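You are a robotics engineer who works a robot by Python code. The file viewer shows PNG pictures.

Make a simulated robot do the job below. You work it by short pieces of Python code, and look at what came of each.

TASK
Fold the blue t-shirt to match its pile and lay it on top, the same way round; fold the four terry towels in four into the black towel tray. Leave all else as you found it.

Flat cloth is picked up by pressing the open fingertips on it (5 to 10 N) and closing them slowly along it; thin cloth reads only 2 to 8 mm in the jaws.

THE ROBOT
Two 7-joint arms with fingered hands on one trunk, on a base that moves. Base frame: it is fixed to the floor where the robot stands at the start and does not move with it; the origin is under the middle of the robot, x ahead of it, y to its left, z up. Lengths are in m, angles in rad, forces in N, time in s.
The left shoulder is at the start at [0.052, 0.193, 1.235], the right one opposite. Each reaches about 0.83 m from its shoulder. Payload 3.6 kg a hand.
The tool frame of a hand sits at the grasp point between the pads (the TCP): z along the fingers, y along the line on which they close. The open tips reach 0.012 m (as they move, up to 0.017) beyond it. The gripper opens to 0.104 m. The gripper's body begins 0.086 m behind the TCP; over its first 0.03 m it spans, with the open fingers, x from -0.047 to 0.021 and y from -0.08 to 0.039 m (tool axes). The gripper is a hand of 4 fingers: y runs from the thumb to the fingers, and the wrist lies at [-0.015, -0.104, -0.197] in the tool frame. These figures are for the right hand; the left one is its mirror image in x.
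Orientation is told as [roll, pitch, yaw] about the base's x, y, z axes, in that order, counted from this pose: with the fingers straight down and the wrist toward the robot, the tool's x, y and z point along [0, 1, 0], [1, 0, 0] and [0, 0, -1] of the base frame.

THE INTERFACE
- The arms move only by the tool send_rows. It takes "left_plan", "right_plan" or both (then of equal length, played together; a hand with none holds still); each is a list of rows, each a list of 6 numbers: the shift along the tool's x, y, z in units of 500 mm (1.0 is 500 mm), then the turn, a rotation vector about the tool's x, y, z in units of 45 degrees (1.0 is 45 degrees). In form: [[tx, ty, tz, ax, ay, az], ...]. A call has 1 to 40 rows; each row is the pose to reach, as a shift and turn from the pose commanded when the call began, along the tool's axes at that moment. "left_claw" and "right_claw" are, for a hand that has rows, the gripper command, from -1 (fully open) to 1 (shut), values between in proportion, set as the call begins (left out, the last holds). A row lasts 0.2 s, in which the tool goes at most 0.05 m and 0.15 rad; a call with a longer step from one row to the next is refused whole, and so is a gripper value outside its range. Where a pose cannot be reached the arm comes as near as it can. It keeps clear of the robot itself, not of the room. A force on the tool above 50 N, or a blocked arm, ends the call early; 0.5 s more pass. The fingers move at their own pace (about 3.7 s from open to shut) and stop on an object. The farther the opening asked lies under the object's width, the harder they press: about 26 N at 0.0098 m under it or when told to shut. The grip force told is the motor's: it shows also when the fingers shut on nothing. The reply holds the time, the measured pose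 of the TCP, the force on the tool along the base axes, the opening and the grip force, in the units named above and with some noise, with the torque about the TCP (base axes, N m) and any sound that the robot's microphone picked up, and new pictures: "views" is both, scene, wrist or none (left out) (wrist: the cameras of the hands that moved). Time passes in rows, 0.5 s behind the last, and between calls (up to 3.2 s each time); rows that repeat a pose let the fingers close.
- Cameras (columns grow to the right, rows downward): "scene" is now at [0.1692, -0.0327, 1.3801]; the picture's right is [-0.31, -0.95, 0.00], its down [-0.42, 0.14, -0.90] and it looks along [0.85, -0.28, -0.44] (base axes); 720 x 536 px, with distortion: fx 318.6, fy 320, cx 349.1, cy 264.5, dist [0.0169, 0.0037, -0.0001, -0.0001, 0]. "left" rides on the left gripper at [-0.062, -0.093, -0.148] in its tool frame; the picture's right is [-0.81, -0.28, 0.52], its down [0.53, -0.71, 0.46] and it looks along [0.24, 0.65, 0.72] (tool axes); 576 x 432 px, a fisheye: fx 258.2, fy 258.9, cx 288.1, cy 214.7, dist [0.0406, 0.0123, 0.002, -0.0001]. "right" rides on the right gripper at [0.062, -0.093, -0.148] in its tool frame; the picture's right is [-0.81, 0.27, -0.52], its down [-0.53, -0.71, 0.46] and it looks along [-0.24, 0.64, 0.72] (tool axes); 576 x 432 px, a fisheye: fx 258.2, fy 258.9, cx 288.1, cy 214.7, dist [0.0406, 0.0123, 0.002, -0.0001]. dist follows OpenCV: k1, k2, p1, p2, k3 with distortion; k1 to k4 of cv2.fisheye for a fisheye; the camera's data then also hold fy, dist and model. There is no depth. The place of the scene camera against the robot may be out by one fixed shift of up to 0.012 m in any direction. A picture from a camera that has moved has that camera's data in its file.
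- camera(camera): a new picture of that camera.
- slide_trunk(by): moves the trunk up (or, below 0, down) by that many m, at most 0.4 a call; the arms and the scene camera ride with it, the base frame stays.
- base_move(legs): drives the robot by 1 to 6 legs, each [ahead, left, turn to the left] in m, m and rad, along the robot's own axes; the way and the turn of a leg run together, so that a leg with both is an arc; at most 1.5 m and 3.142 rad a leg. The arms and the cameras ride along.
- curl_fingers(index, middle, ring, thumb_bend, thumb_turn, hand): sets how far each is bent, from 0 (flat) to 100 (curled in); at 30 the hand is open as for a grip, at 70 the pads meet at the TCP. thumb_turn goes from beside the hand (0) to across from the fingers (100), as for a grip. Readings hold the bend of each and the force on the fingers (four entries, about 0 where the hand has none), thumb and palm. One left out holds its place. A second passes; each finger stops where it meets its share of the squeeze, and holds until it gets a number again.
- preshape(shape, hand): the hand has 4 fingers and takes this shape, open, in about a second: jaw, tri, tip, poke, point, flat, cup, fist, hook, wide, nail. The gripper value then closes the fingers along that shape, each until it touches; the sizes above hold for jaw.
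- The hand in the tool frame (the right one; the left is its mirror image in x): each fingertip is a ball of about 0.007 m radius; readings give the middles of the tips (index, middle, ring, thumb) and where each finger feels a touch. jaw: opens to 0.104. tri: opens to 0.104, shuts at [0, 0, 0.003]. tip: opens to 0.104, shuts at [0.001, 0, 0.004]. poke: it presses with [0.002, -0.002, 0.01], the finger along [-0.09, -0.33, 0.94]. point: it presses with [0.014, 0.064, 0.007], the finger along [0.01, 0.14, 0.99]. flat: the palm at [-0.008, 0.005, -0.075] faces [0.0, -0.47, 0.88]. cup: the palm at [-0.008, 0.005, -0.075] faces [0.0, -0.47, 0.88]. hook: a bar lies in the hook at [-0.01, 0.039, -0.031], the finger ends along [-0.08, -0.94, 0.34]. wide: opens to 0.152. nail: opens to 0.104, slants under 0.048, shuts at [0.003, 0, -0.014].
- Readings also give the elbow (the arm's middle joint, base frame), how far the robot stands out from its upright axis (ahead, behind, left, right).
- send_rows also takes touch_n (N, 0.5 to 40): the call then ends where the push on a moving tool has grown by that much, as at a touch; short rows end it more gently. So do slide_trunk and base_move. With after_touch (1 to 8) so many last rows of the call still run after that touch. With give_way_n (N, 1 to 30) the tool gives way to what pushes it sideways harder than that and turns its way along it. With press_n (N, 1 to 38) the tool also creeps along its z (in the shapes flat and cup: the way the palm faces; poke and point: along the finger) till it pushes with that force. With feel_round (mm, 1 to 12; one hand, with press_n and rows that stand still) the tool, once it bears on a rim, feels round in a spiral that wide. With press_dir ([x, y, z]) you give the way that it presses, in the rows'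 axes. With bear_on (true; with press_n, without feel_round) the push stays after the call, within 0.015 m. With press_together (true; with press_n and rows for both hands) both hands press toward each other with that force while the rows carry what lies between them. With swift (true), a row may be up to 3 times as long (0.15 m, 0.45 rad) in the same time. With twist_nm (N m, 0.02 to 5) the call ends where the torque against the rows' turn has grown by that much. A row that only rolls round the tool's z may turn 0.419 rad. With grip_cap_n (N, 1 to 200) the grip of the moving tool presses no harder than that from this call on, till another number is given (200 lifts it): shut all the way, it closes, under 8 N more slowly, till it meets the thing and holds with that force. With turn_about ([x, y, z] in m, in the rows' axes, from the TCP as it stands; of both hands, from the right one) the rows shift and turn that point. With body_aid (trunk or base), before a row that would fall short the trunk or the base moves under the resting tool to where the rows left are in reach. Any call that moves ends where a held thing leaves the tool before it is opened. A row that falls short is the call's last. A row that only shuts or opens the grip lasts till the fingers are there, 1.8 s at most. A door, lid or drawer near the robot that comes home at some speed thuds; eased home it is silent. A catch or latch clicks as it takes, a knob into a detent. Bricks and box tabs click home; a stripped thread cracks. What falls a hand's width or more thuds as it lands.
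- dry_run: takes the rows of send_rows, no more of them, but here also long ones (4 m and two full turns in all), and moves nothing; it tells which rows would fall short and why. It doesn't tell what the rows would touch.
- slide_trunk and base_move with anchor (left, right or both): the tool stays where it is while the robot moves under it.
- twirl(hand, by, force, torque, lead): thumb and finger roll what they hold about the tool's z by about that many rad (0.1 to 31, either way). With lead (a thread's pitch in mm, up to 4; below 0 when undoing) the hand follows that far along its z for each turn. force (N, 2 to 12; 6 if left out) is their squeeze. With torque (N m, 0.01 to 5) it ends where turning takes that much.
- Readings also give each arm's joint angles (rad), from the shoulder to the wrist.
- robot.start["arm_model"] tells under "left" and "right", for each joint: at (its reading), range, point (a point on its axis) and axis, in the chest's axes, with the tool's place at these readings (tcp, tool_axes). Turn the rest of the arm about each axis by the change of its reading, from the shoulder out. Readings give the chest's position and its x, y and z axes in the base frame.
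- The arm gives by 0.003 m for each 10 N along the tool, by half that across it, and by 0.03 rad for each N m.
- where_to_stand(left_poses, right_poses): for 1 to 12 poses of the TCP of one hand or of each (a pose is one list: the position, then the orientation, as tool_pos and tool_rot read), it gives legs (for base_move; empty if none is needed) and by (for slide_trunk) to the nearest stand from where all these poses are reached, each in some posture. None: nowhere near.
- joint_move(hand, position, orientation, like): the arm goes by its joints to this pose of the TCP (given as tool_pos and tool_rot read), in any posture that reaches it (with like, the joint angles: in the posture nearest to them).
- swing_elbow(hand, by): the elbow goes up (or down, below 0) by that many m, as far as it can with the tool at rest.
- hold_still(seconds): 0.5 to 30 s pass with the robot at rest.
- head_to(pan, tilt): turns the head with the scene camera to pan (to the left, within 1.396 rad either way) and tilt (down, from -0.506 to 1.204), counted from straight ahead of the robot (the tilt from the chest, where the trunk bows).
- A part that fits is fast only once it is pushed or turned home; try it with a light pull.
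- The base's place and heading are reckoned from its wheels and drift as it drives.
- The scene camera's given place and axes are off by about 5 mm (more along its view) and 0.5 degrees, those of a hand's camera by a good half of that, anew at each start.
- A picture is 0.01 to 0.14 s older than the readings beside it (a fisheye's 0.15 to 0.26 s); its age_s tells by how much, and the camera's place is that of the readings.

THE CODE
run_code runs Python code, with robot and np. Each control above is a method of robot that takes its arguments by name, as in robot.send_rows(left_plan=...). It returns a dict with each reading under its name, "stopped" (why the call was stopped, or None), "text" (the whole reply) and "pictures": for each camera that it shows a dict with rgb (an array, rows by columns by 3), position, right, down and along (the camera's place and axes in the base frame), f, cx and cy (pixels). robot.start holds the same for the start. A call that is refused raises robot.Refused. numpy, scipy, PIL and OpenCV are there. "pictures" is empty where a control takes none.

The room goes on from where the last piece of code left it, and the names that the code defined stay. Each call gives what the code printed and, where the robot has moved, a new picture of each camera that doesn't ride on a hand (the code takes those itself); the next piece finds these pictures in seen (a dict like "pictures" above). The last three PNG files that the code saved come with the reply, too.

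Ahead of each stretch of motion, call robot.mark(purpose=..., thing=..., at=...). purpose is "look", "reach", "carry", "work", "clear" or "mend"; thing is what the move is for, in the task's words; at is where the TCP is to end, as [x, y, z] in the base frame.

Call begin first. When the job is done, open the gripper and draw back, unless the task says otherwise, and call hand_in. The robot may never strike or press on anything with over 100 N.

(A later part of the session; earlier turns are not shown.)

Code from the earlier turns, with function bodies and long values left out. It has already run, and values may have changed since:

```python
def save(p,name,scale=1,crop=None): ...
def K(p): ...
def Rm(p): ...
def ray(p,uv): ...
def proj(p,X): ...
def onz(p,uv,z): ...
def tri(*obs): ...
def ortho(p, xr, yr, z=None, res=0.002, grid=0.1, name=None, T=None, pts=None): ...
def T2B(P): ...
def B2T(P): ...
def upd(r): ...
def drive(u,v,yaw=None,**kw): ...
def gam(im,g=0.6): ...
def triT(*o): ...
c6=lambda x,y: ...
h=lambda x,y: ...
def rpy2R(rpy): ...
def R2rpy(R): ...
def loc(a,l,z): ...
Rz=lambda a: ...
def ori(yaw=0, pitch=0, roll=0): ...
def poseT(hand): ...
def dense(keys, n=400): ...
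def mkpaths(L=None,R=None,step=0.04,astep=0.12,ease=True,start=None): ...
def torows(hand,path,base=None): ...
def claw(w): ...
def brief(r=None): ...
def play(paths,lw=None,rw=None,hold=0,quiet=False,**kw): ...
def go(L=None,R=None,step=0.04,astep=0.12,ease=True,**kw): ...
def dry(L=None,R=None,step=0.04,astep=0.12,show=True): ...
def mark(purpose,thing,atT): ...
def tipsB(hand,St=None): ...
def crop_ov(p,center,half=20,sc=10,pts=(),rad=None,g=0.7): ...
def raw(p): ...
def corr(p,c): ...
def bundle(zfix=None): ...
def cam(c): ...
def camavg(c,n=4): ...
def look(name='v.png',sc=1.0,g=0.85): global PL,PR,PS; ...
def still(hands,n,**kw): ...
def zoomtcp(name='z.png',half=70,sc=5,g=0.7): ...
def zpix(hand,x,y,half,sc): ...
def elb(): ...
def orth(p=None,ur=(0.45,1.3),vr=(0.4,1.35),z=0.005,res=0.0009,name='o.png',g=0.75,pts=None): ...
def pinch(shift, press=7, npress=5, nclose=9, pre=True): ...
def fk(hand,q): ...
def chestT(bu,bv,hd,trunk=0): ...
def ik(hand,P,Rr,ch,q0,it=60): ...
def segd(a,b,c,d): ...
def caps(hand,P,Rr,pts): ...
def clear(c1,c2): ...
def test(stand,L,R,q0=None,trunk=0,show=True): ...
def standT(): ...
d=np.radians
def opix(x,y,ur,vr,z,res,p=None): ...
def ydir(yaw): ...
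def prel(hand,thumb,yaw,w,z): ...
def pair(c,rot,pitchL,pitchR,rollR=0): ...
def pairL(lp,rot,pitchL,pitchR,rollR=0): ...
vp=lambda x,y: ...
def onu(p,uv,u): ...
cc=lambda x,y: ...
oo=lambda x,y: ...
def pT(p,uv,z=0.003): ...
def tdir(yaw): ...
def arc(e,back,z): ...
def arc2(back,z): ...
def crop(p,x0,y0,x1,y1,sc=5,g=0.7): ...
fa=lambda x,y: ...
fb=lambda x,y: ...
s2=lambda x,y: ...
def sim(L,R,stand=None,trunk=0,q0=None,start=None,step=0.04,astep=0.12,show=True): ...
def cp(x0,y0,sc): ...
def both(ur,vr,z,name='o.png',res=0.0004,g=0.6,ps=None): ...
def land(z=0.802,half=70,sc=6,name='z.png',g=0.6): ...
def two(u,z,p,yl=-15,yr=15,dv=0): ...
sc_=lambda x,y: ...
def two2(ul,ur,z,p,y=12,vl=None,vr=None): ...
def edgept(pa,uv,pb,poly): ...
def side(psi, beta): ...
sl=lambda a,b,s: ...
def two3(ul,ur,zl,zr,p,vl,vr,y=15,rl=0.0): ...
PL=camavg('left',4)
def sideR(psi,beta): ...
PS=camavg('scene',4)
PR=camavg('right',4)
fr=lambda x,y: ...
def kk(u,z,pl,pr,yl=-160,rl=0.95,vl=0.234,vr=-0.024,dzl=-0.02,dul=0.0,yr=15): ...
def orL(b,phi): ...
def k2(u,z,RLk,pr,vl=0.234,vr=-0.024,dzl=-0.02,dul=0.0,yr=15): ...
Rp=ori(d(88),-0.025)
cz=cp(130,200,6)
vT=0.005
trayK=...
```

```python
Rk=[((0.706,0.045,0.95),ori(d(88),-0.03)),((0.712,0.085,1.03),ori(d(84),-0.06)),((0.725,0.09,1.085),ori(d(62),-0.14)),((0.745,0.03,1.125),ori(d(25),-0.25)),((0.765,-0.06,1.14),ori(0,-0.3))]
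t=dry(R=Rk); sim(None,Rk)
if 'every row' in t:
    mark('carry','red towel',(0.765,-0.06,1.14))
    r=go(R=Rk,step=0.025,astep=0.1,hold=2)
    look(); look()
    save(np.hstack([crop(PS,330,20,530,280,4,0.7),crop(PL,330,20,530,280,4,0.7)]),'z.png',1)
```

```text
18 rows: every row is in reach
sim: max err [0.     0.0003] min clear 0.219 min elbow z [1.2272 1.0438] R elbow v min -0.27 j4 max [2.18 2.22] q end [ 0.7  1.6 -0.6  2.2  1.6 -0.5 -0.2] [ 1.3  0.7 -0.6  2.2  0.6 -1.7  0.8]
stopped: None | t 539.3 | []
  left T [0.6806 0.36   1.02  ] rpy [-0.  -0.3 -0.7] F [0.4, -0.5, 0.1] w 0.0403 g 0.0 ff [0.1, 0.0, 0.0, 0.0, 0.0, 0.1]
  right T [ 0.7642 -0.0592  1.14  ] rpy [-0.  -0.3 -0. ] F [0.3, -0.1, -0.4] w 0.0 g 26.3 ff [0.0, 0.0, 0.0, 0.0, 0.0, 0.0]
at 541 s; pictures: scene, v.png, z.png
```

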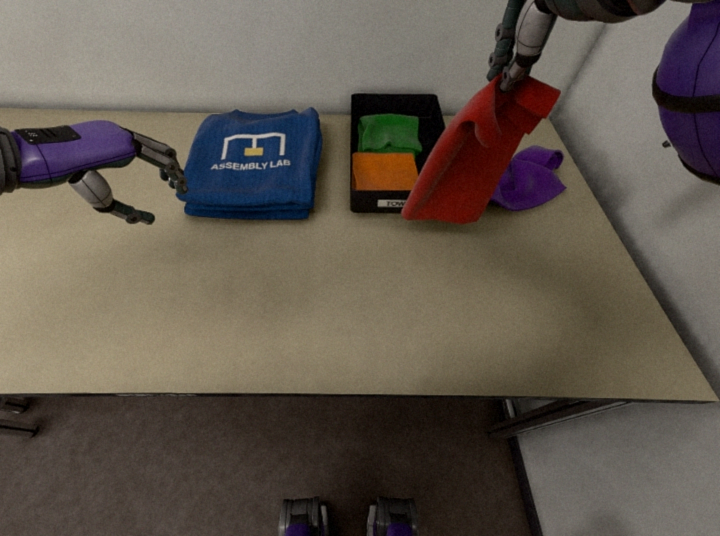

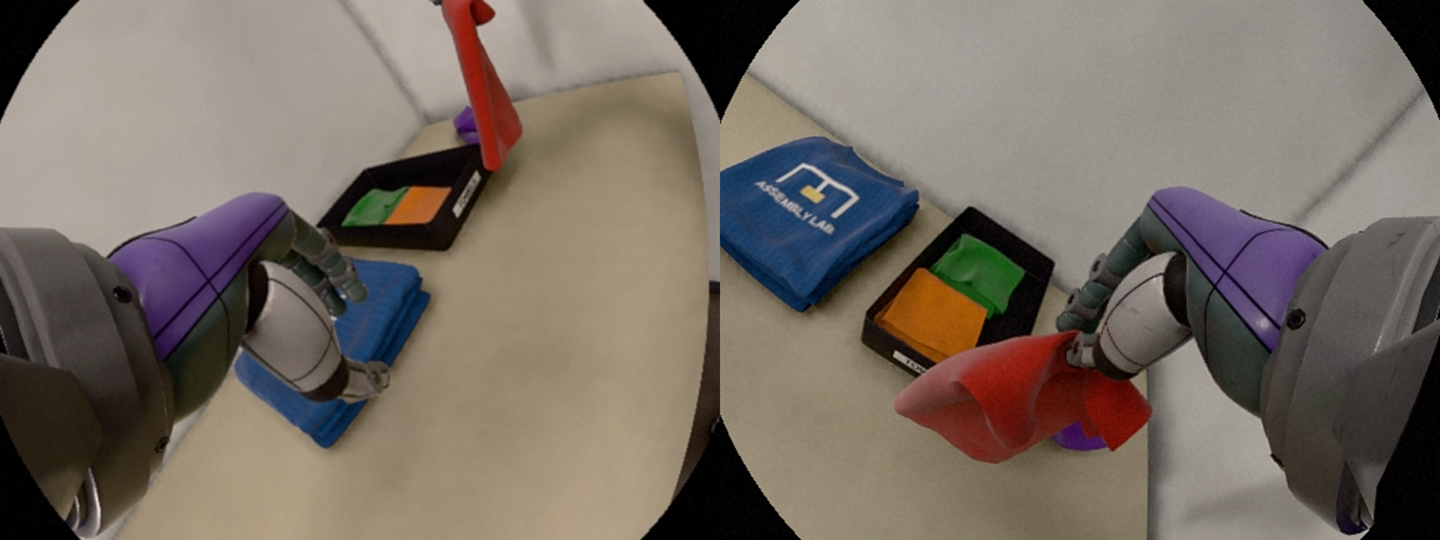

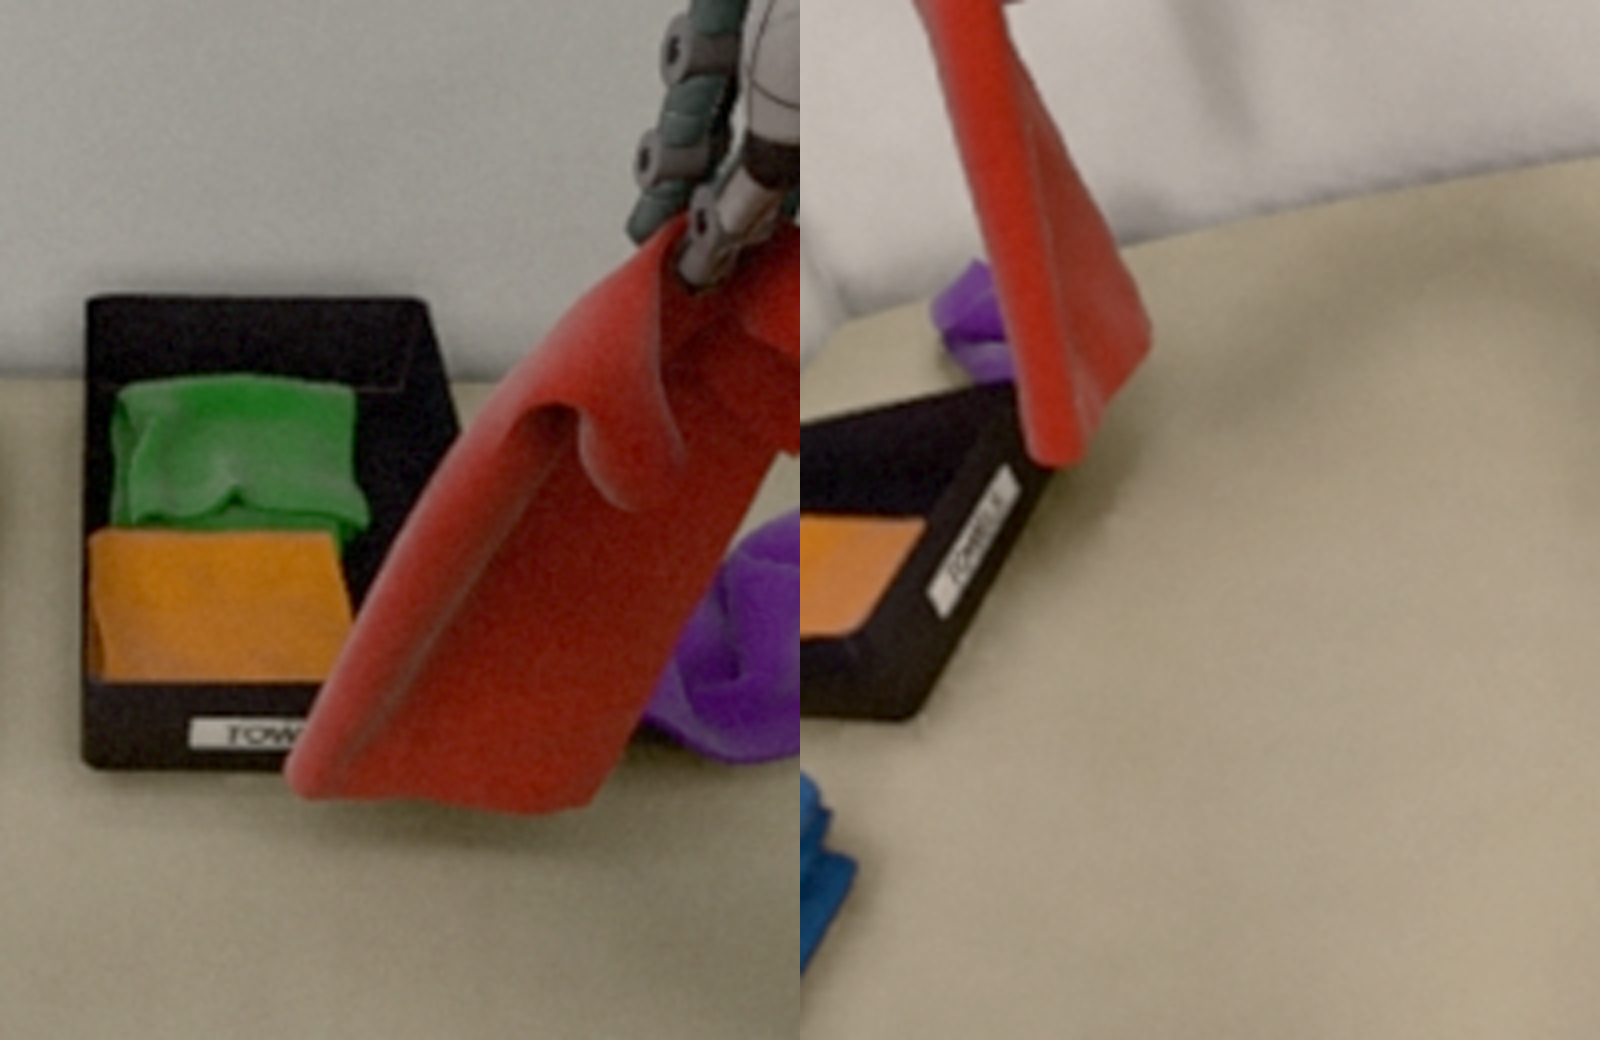

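```python
c2=cp(330,20,4)
print('botL',triT((PS,c2(298,795)),(PL,c2(1055-800,463)),(PR,vp(897,410))))
print('botR',triT((PS,c2(592,805)),(PL,c2(1151-800,350))))
save(np.hstack([crop(PR,100,150,360,390,4,0.6),crop(PS,340,80,470,200,8,0.6)]),'z.png',1)
```

```text
botL (array([0.7792, 0.0113, 0.8823]), [[0.2, -1.8], [3.8, 0.7], [0.3, -3.2]])
botR (array([ 0.7848, -0.1326,  0.8617]), [[0.0, 0.8], [-0.6, -0.3]])
at 541 s; pictures: none, as the robot has not moved
```

```python
a=crop(PR,100,150,360,390,4,0.6); b=crop(PS,390,60,570,240,5,0.6); c=crop(PL,340,0,440,150,6,0.6)
save(a,'a.png',1); save(np.hstack([b,c]),'b.png',1)
```

```text
at 541 s; pictures: a.png, b.png
```

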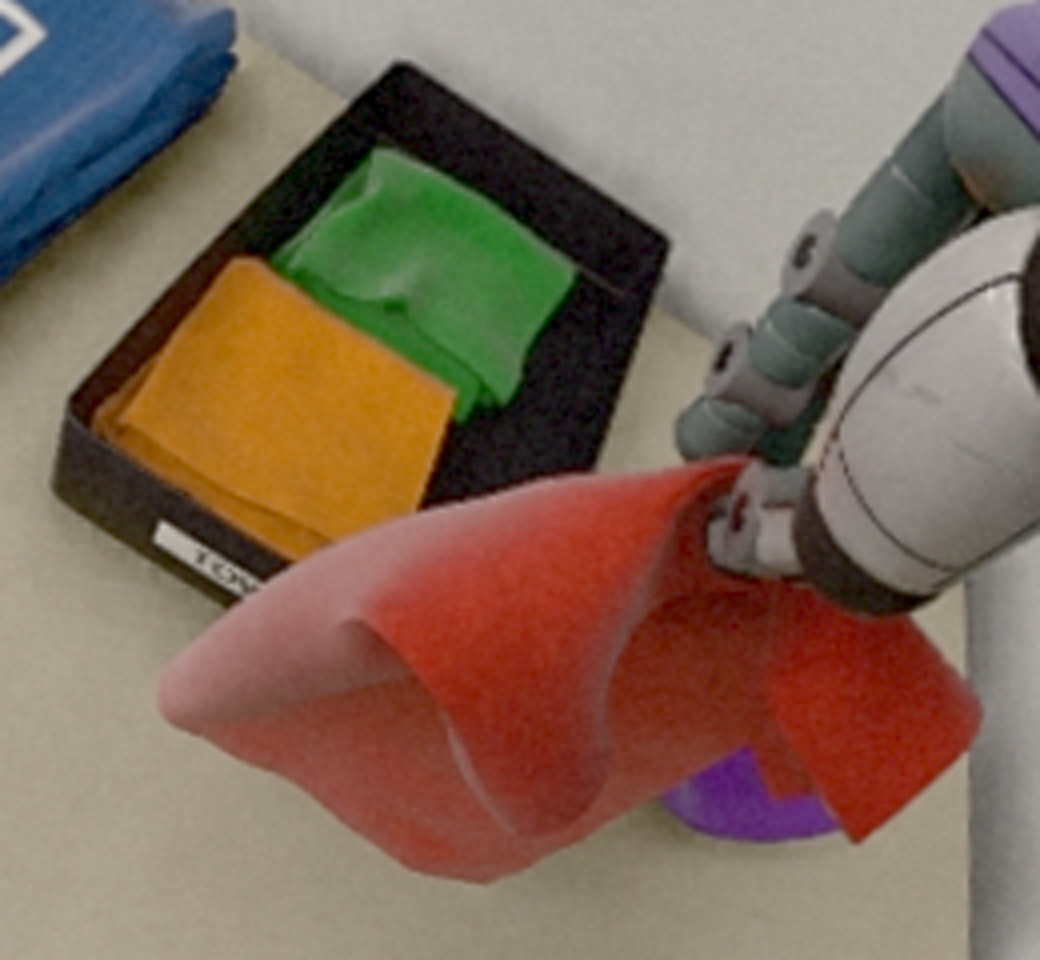

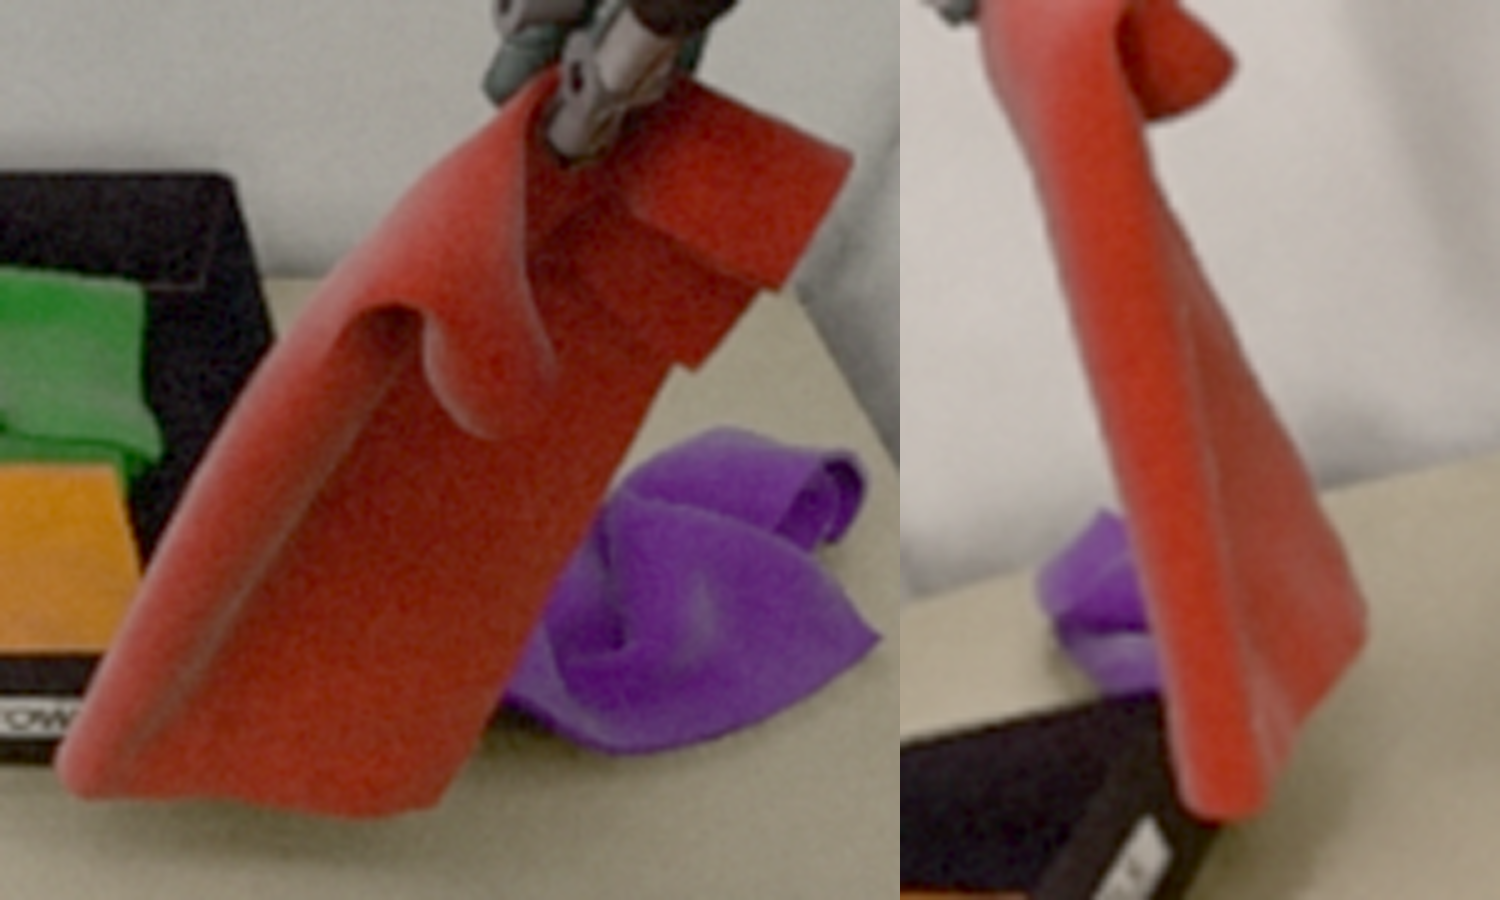

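```python
mark('carry','red towel',(0.927,0.048,1.14))
r=drive(0.40,0.22)
look(); look(); brief(r); elb()
save(np.hstack([crop(PS,380,100,620,340,4,0.6),crop(PR,80,150,320,390,4,0.6)]),'z.png',1)
```

```text
leg [0.163 0.107 0.001] stopped None now T [0.3942 0.2232] 0.269
stopped: None | t 543.5 | []
  left T [0.8395 0.4682 1.0203] rpy [-0.01 -0.3  -0.7 ] F [0.2, -0.6, 0.1] w 0.0403 g 0.0 ff [0.1, 0.1, 0.0, 0.0, 0.0, 0.0]
  right T [0.9236 0.0492 1.14  ] rpy [-0.  -0.3 -0. ] F [0.4, -0.1, -0.5] w 0.0 g 26.3 ff [0.0, 0.0, 0.0, 0.0, 0.1, 0.0]
  elbows T [0.4806 0.7263 1.213 ] [ 0.6613 -0.1602  1.111 ]
at 547 s; pictures: scene, v.png, z.png
```

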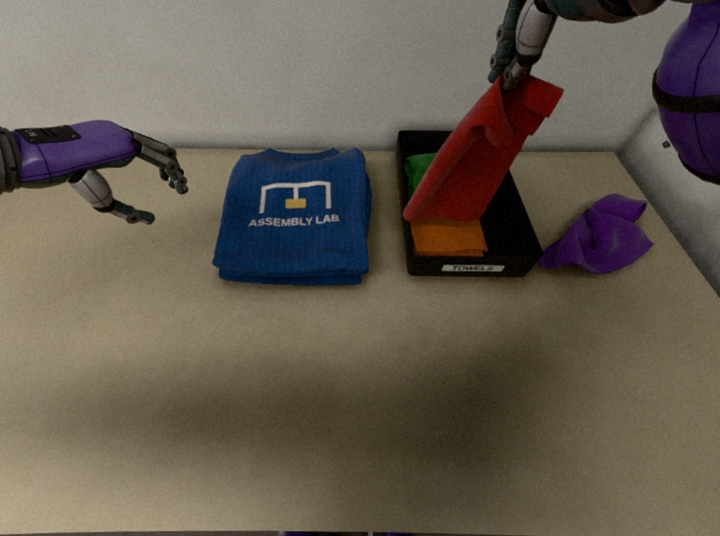

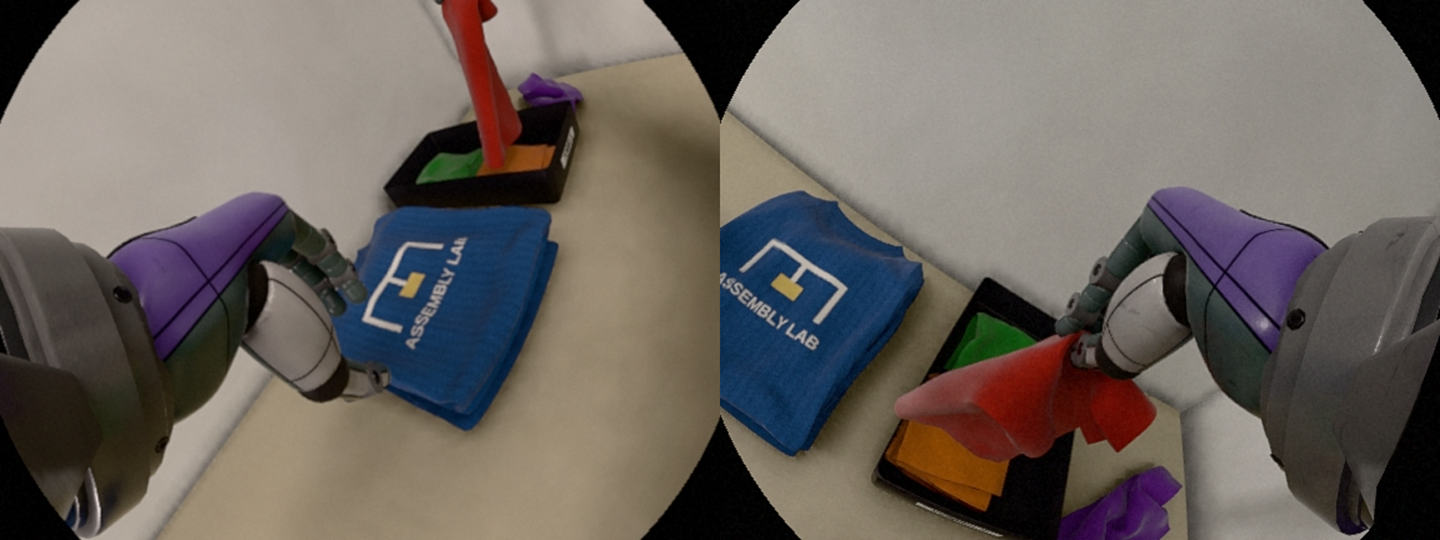

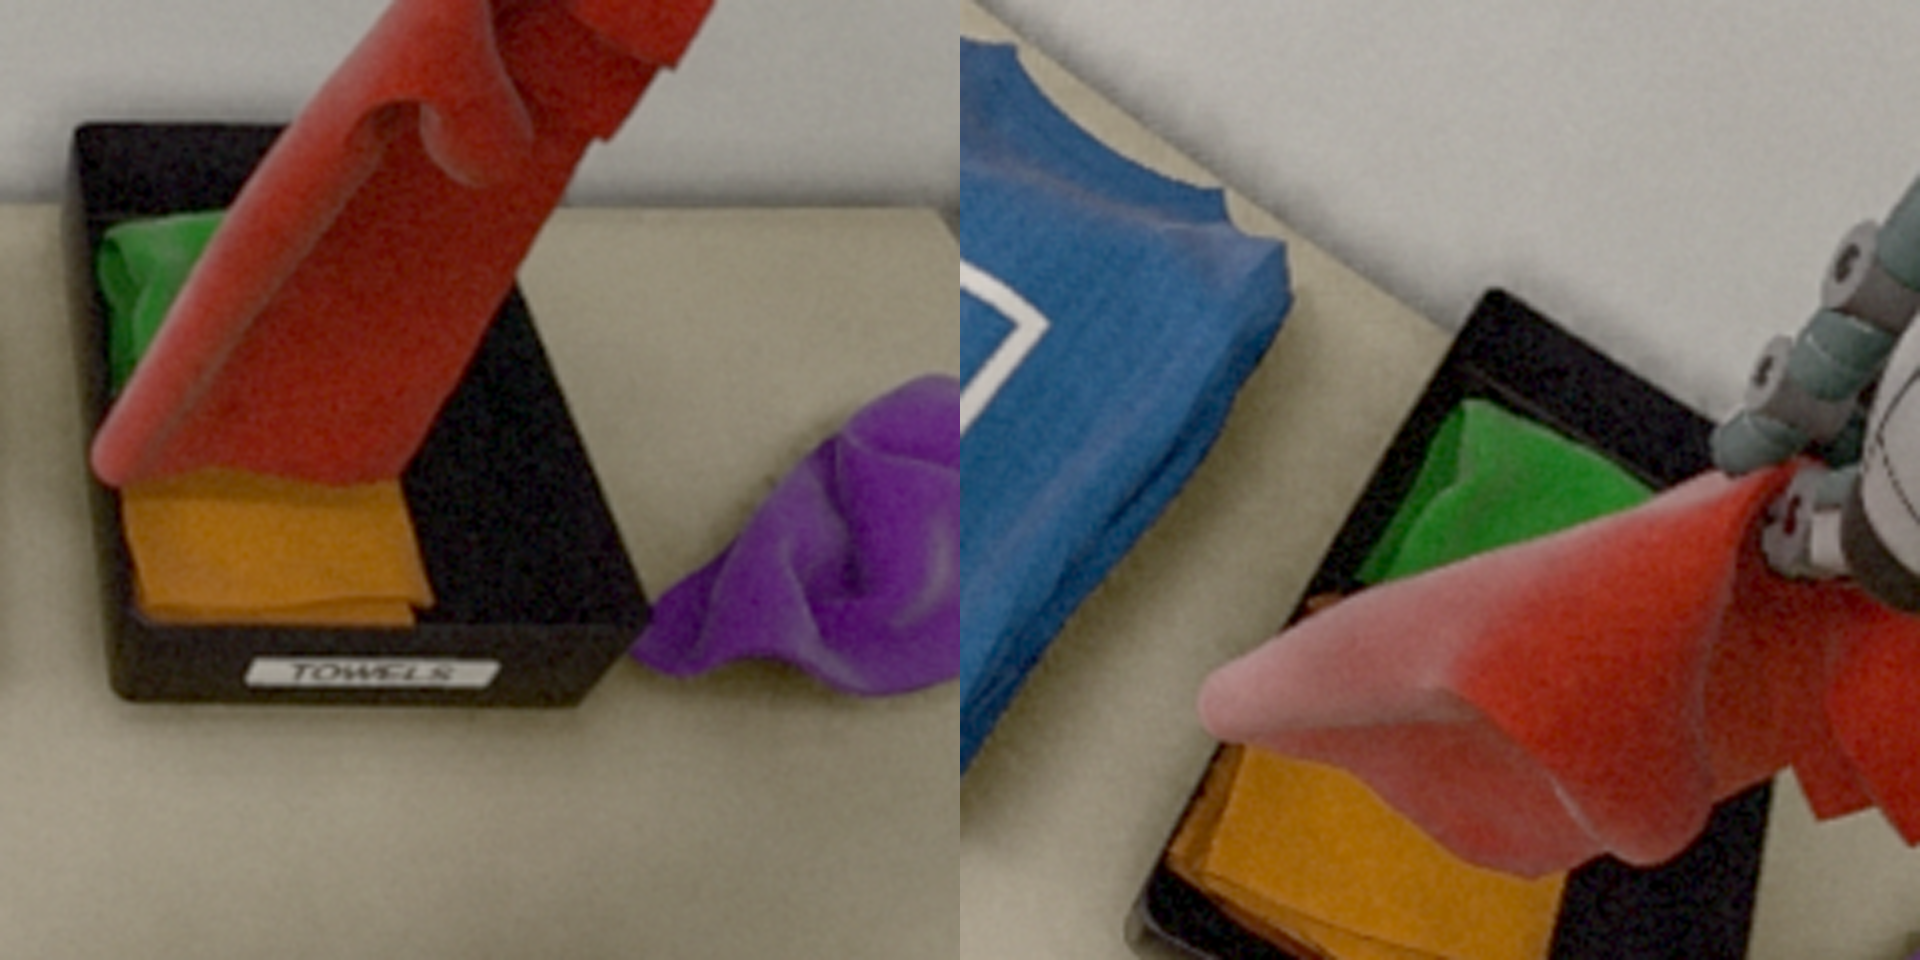

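```python
cS=cp(380,100,4); cR=cp(80,150,4)
print('rim farL',triT((PS,cS(76,124)),(PR,cR(1492-960,287))), pT(PS,cS(76,124),0.068), pT(PR,cR(1492-960,287),0.068))
print('rim nearR',pT(PS,cS(650,626),0.068),'base nearL',pT(PS,cS(115,702),0.0),'base nearR',pT(PS,cS(580,708),0.0))
print('table far edge',pT(PS,cS(700,207),0),pT(PS,cS(20,204),0),pT(PR,cR(1400-960,300),0))
print('green far-left top',triT((PS,cS(108,232)),(PR,cR(1468-960,402))))
print('strip botL',triT((PS,cS(105,482)),(PR,cR(1205-960,722)),(PL,vp(497,167))))
print('strip botR',triT((PS,cS(404,473)),(PL,vp(521,131))))
print('orange nearR top',triT((PS,cS(432,604)),(PR,vp(1002,496))))
save(crop(PL,300,0,480,180,6,0.6),'z.png',1)
```

```text
rim farL (array([1.2223, 0.104 , 0.8704]), [[0.2, 0.0], [-0.2, -0.2]]) [1.2275 0.1036 0.867 ] [1.2261 0.1034 0.867 ]
rim nearR [ 0.8601 -0.1155  0.867 ] base nearL [0.8633 0.107  0.799 ] base nearR [ 0.8603 -0.1163  0.799 ]
table far edge [ 1.2388 -0.3075  0.799 ] [1.2443 0.1297 0.799 ] [1.247  0.1459 0.799 ]
green far-left top (array([1.181 , 0.0822, 0.8261]), [[0.3, -0.0], [-0.2, -0.2]])
strip botL (array([0.932 , 0.118 , 0.8847]), [[-0.1, -1.7], [0.2, -1.5], [2.6, 0.6]])
strip botR (array([ 0.9465, -0.0284,  0.8665]), [[-0.1, 1.3], [-0.9, -0.5]])
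orange nearR top (array([ 0.9149, -0.0563,  0.8092]), [[0.7, -0.1], [-0.6, -0.2]])
at 547 s; pictures: z.png
```

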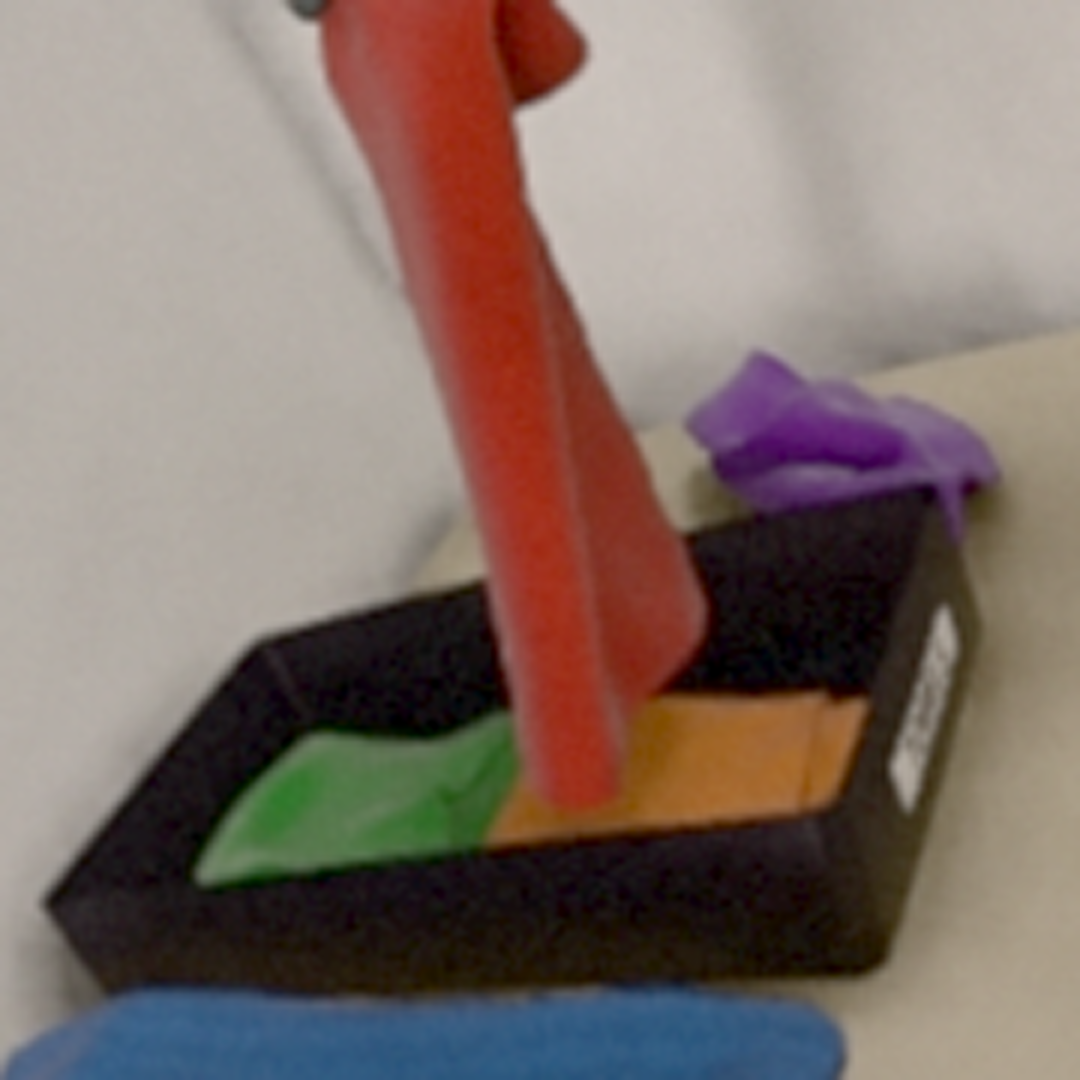

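```python
vT=0.004
K1=[((1.05,0.02,1.148),ori(0,-0.35)),((1.16,vT,1.14),ori(0,-0.42)),((1.19,vT,1.125),ori(0,-0.42))]
K2=[((1.184,vT,1.093),ori(0,-0.42)),((1.147,vT,1.069),ori(0,-0.36)),((1.087,vT,1.01),ori(0,-0.22)),((1.036,vT,0.942),ori(0,-0.08))]
K3=[((1.062,vT,0.94),ori(0,-0.05)),((1.105,vT,0.917),ori(0,-0.05)),((1.137,vT,0.886),ori(0,-0.1))]
t=dry(R=K1+K2+K3); sim(None,K1+K2+K3)
if 'every row' in t:
    mark('carry','red towel',(1.19,vT,1.125))
    r=go(R=K1,step=0.028,hold=2)
    look(); look()
    save(np.hstack([crop(PS,360,0,560,260,4,0.6),crop(PL,230,0,430,260,4,0.6)]),'z.png',1)
```

```text
18 rows: every row is in reach
sim: max err [0.0003 0.0002] min clear 0.265 min elbow z [1.2257 1.0666] R elbow v min -0.16 j4 max [2.19 2.15] q end [ 0.7  1.6 -0.6  2.2  1.6 -0.5 -0.1] [ 1.4  0.3 -0.7  0.6  0.6 -0.8  0.2]
stopped: None | t 549.2 | []
  left T [0.8396 0.4683 1.0202] rpy [-0.01 -0.3  -0.7 ] F [0.4, -0.3, 0.2] w 0.0403 g 0.1 ff [0.0, 0.0, 0.0, 0.1, 0.1, 0.1]
  right T [1.19   0.004  1.1248] rpy [-0.   -0.42 -0.  ] F [0.0, -0.2, -0.4] w 0.0 g 26.1 ff [0.0, 0.0, 0.0, 0.1, 0.1, 0.0]
at 553 s; pictures: scene, v.png, z.png
```

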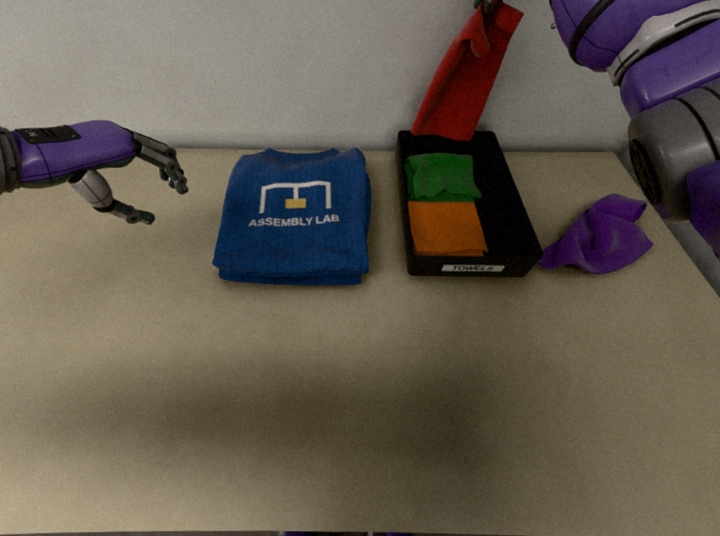

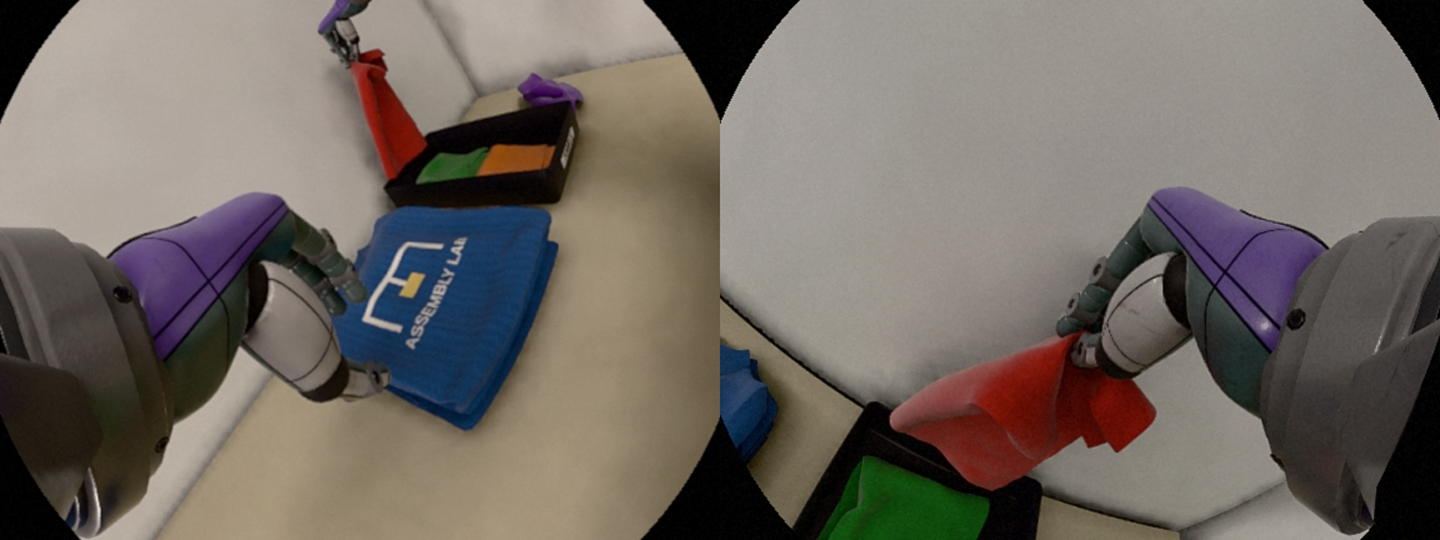

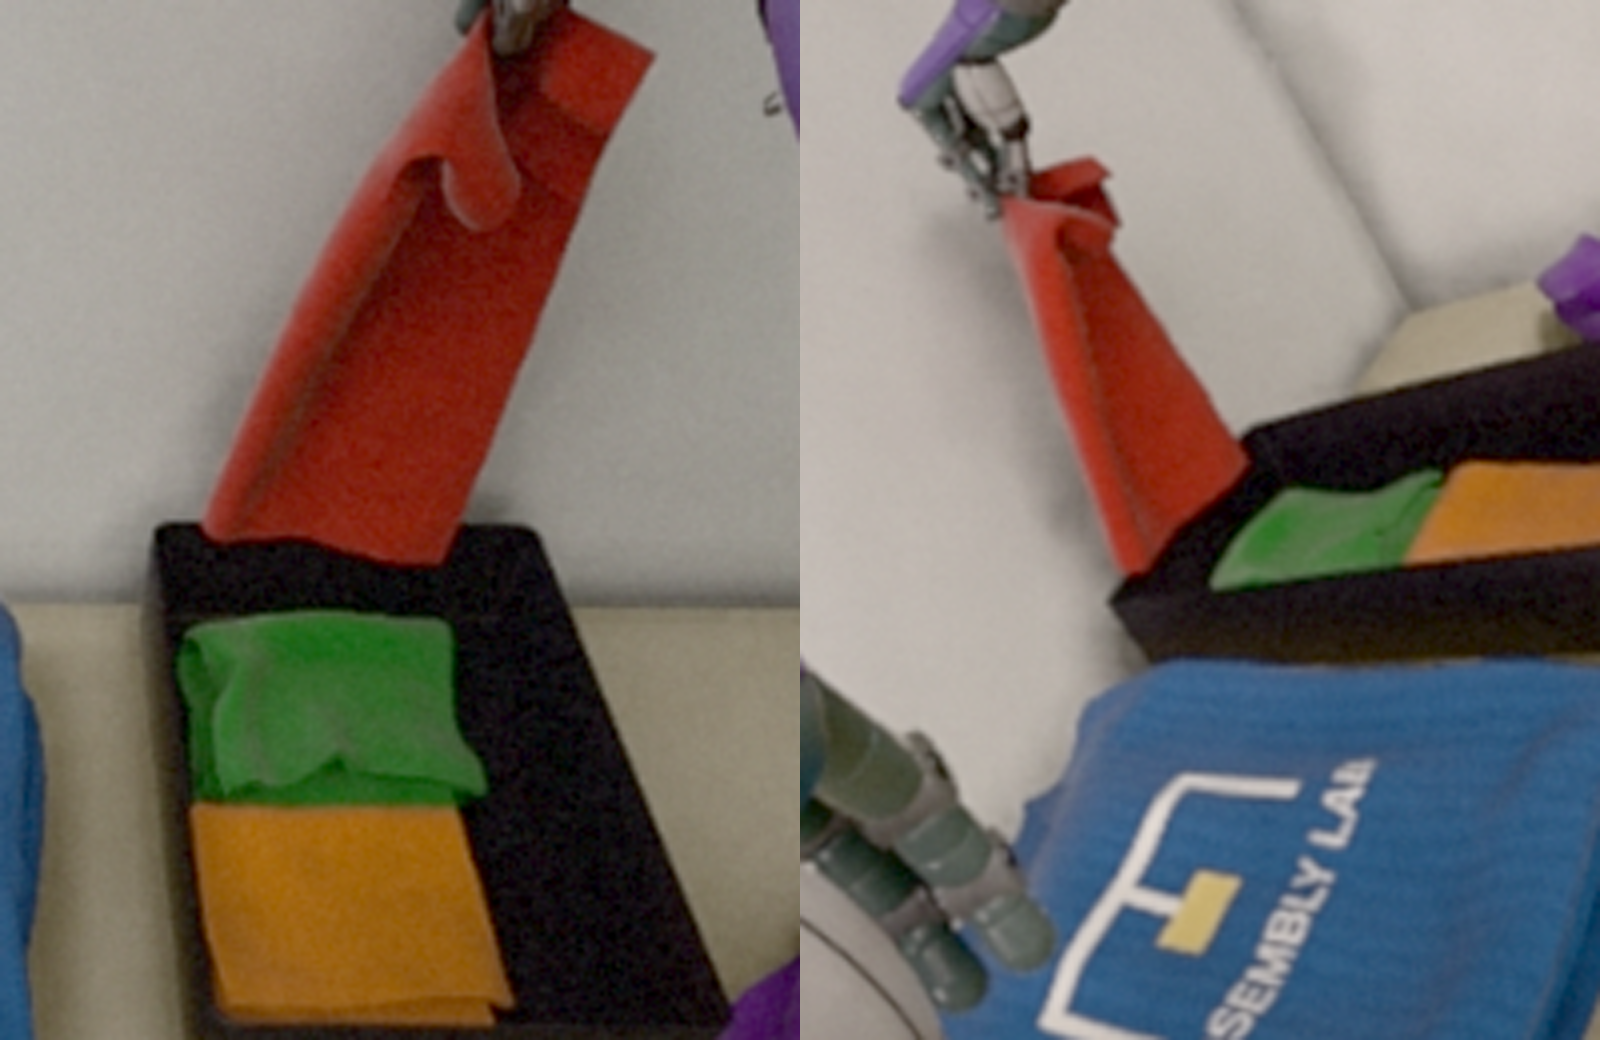

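```python
cS=cp(360,0,4); cL=cp(230,0,4)
print('botL',triT((PS,cS(212,538)),(PL,cL(1133-800,573)),(PR,vp(895,428))))
print('botR',triT((PS,cS(443,565)),(PL,cL(1249-800,463))))
print('green farR top',triT((PS,cS(448,622)),(PL,cL(1285-800,490)),(PR,vp(990,500))))
print('green farL top',triT((PS,cS(188,632)),(PL,cL(1213-800,586)),(PR,vp(864,458))))
print('green nearR',triT((PS,cS(486,790)),(PL,cL(1440-800,471))))
print('orange farR',triT((PS,cS(458,810)),(PL,cL(1460-800,464))))
save(crop(PR,90,290,290,432,6,0.5),'z.png',1)
```

```text
botL (array([1.2156, 0.0702, 0.8668]), [[0.5, -0.4], [1.9, -0.2], [-1.3, -3.7]])
botR (array([ 1.1946, -0.0622,  0.8627]), [[-0.0, -0.3], [0.2, 0.1]])
green farR top (array([ 1.1943, -0.0775,  0.8245]), [[-0.0, -0.6], [-0.6, 0.6], [0.7, 2.0]])
green farL top (array([1.1629, 0.0806, 0.8463]), [[3.0, -2.3], [-2.2, 2.5], [-2.5, 5.2]])
green nearR (array([ 1.0529, -0.0696,  0.8211]), [[-0.0, -0.3], [0.2, 0.1]])
orange farR (array([ 1.0193, -0.041 ,  0.8393]), [[-0.0, -0.2], [0.2, 0.0]])
at 553 s; pictures: z.png
```

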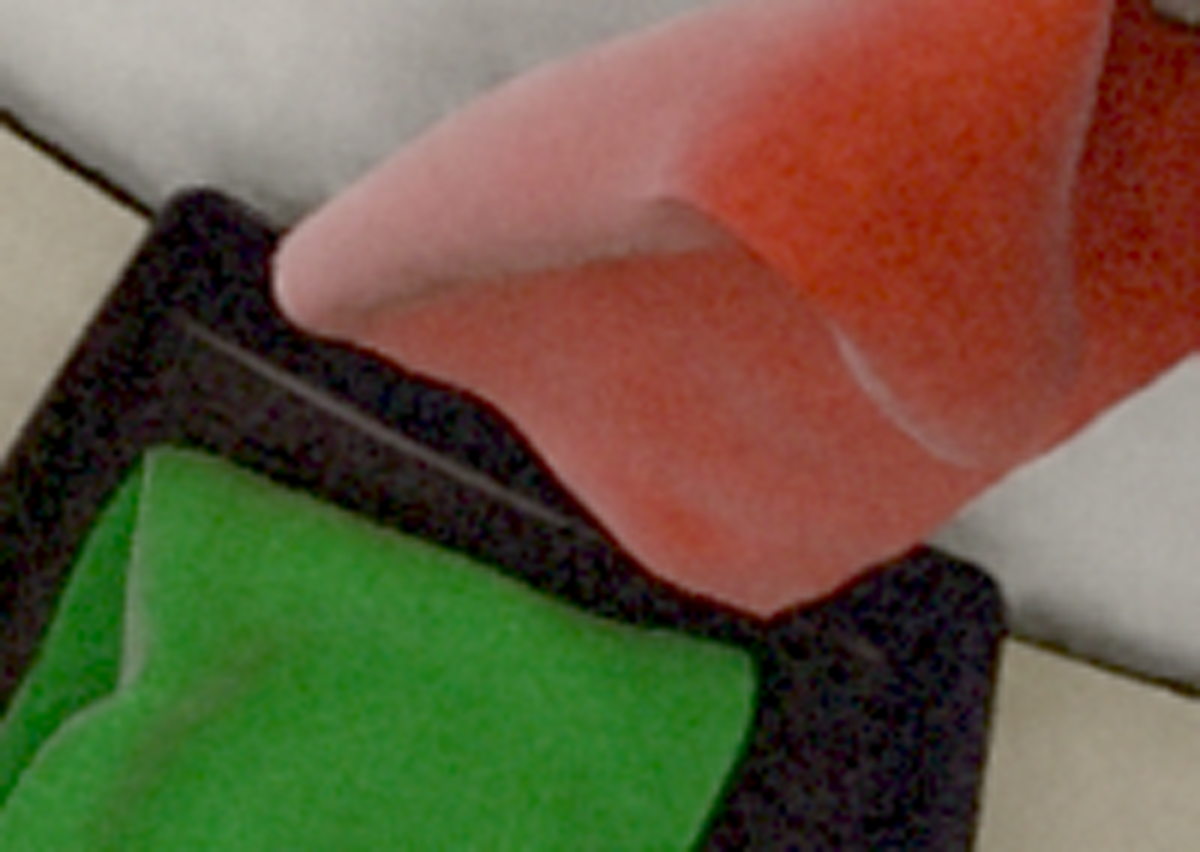

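```python
K2=[((1.175,vT,1.122),ori(0,-0.41)),((1.169,vT,1.094),ori(0,-0.4)),((1.142,vT,1.07),ori(0,-0.35)),((1.087,vT,1.008),ori(0,-0.22)),((1.038,vT,0.94),ori(0,-0.08))]
mark('work','red towel',(1.038,vT,0.94))
r=go(R=K2,step=0.014,astep=0.08)
look()
save(np.hstack([crop(PS,360,80,560,280,5,0.6),crop(PL,290,40,490,240,5,0.6)]),'z.png',1)
```

```text
stopped: None | t 557.0 | []
  left T [0.8398 0.4684 1.0202] rpy [-0.01 -0.3  -0.7 ] F [0.3, -0.3, 0.3] w 0.0403 g 0.1 ff [0.0, 0.0, 0.0, 0.0, 0.0, 0.1]
  right T [1.0391 0.0042 0.9397] rpy [ 0.   -0.08  0.01] F [0.2, -0.1, -0.2] w 0.0 g 26.3 ff [0.0, 0.0, 0.0, 0.0, 0.1, 0.1]
at 557 s; pictures: scene, v.png, z.png
```

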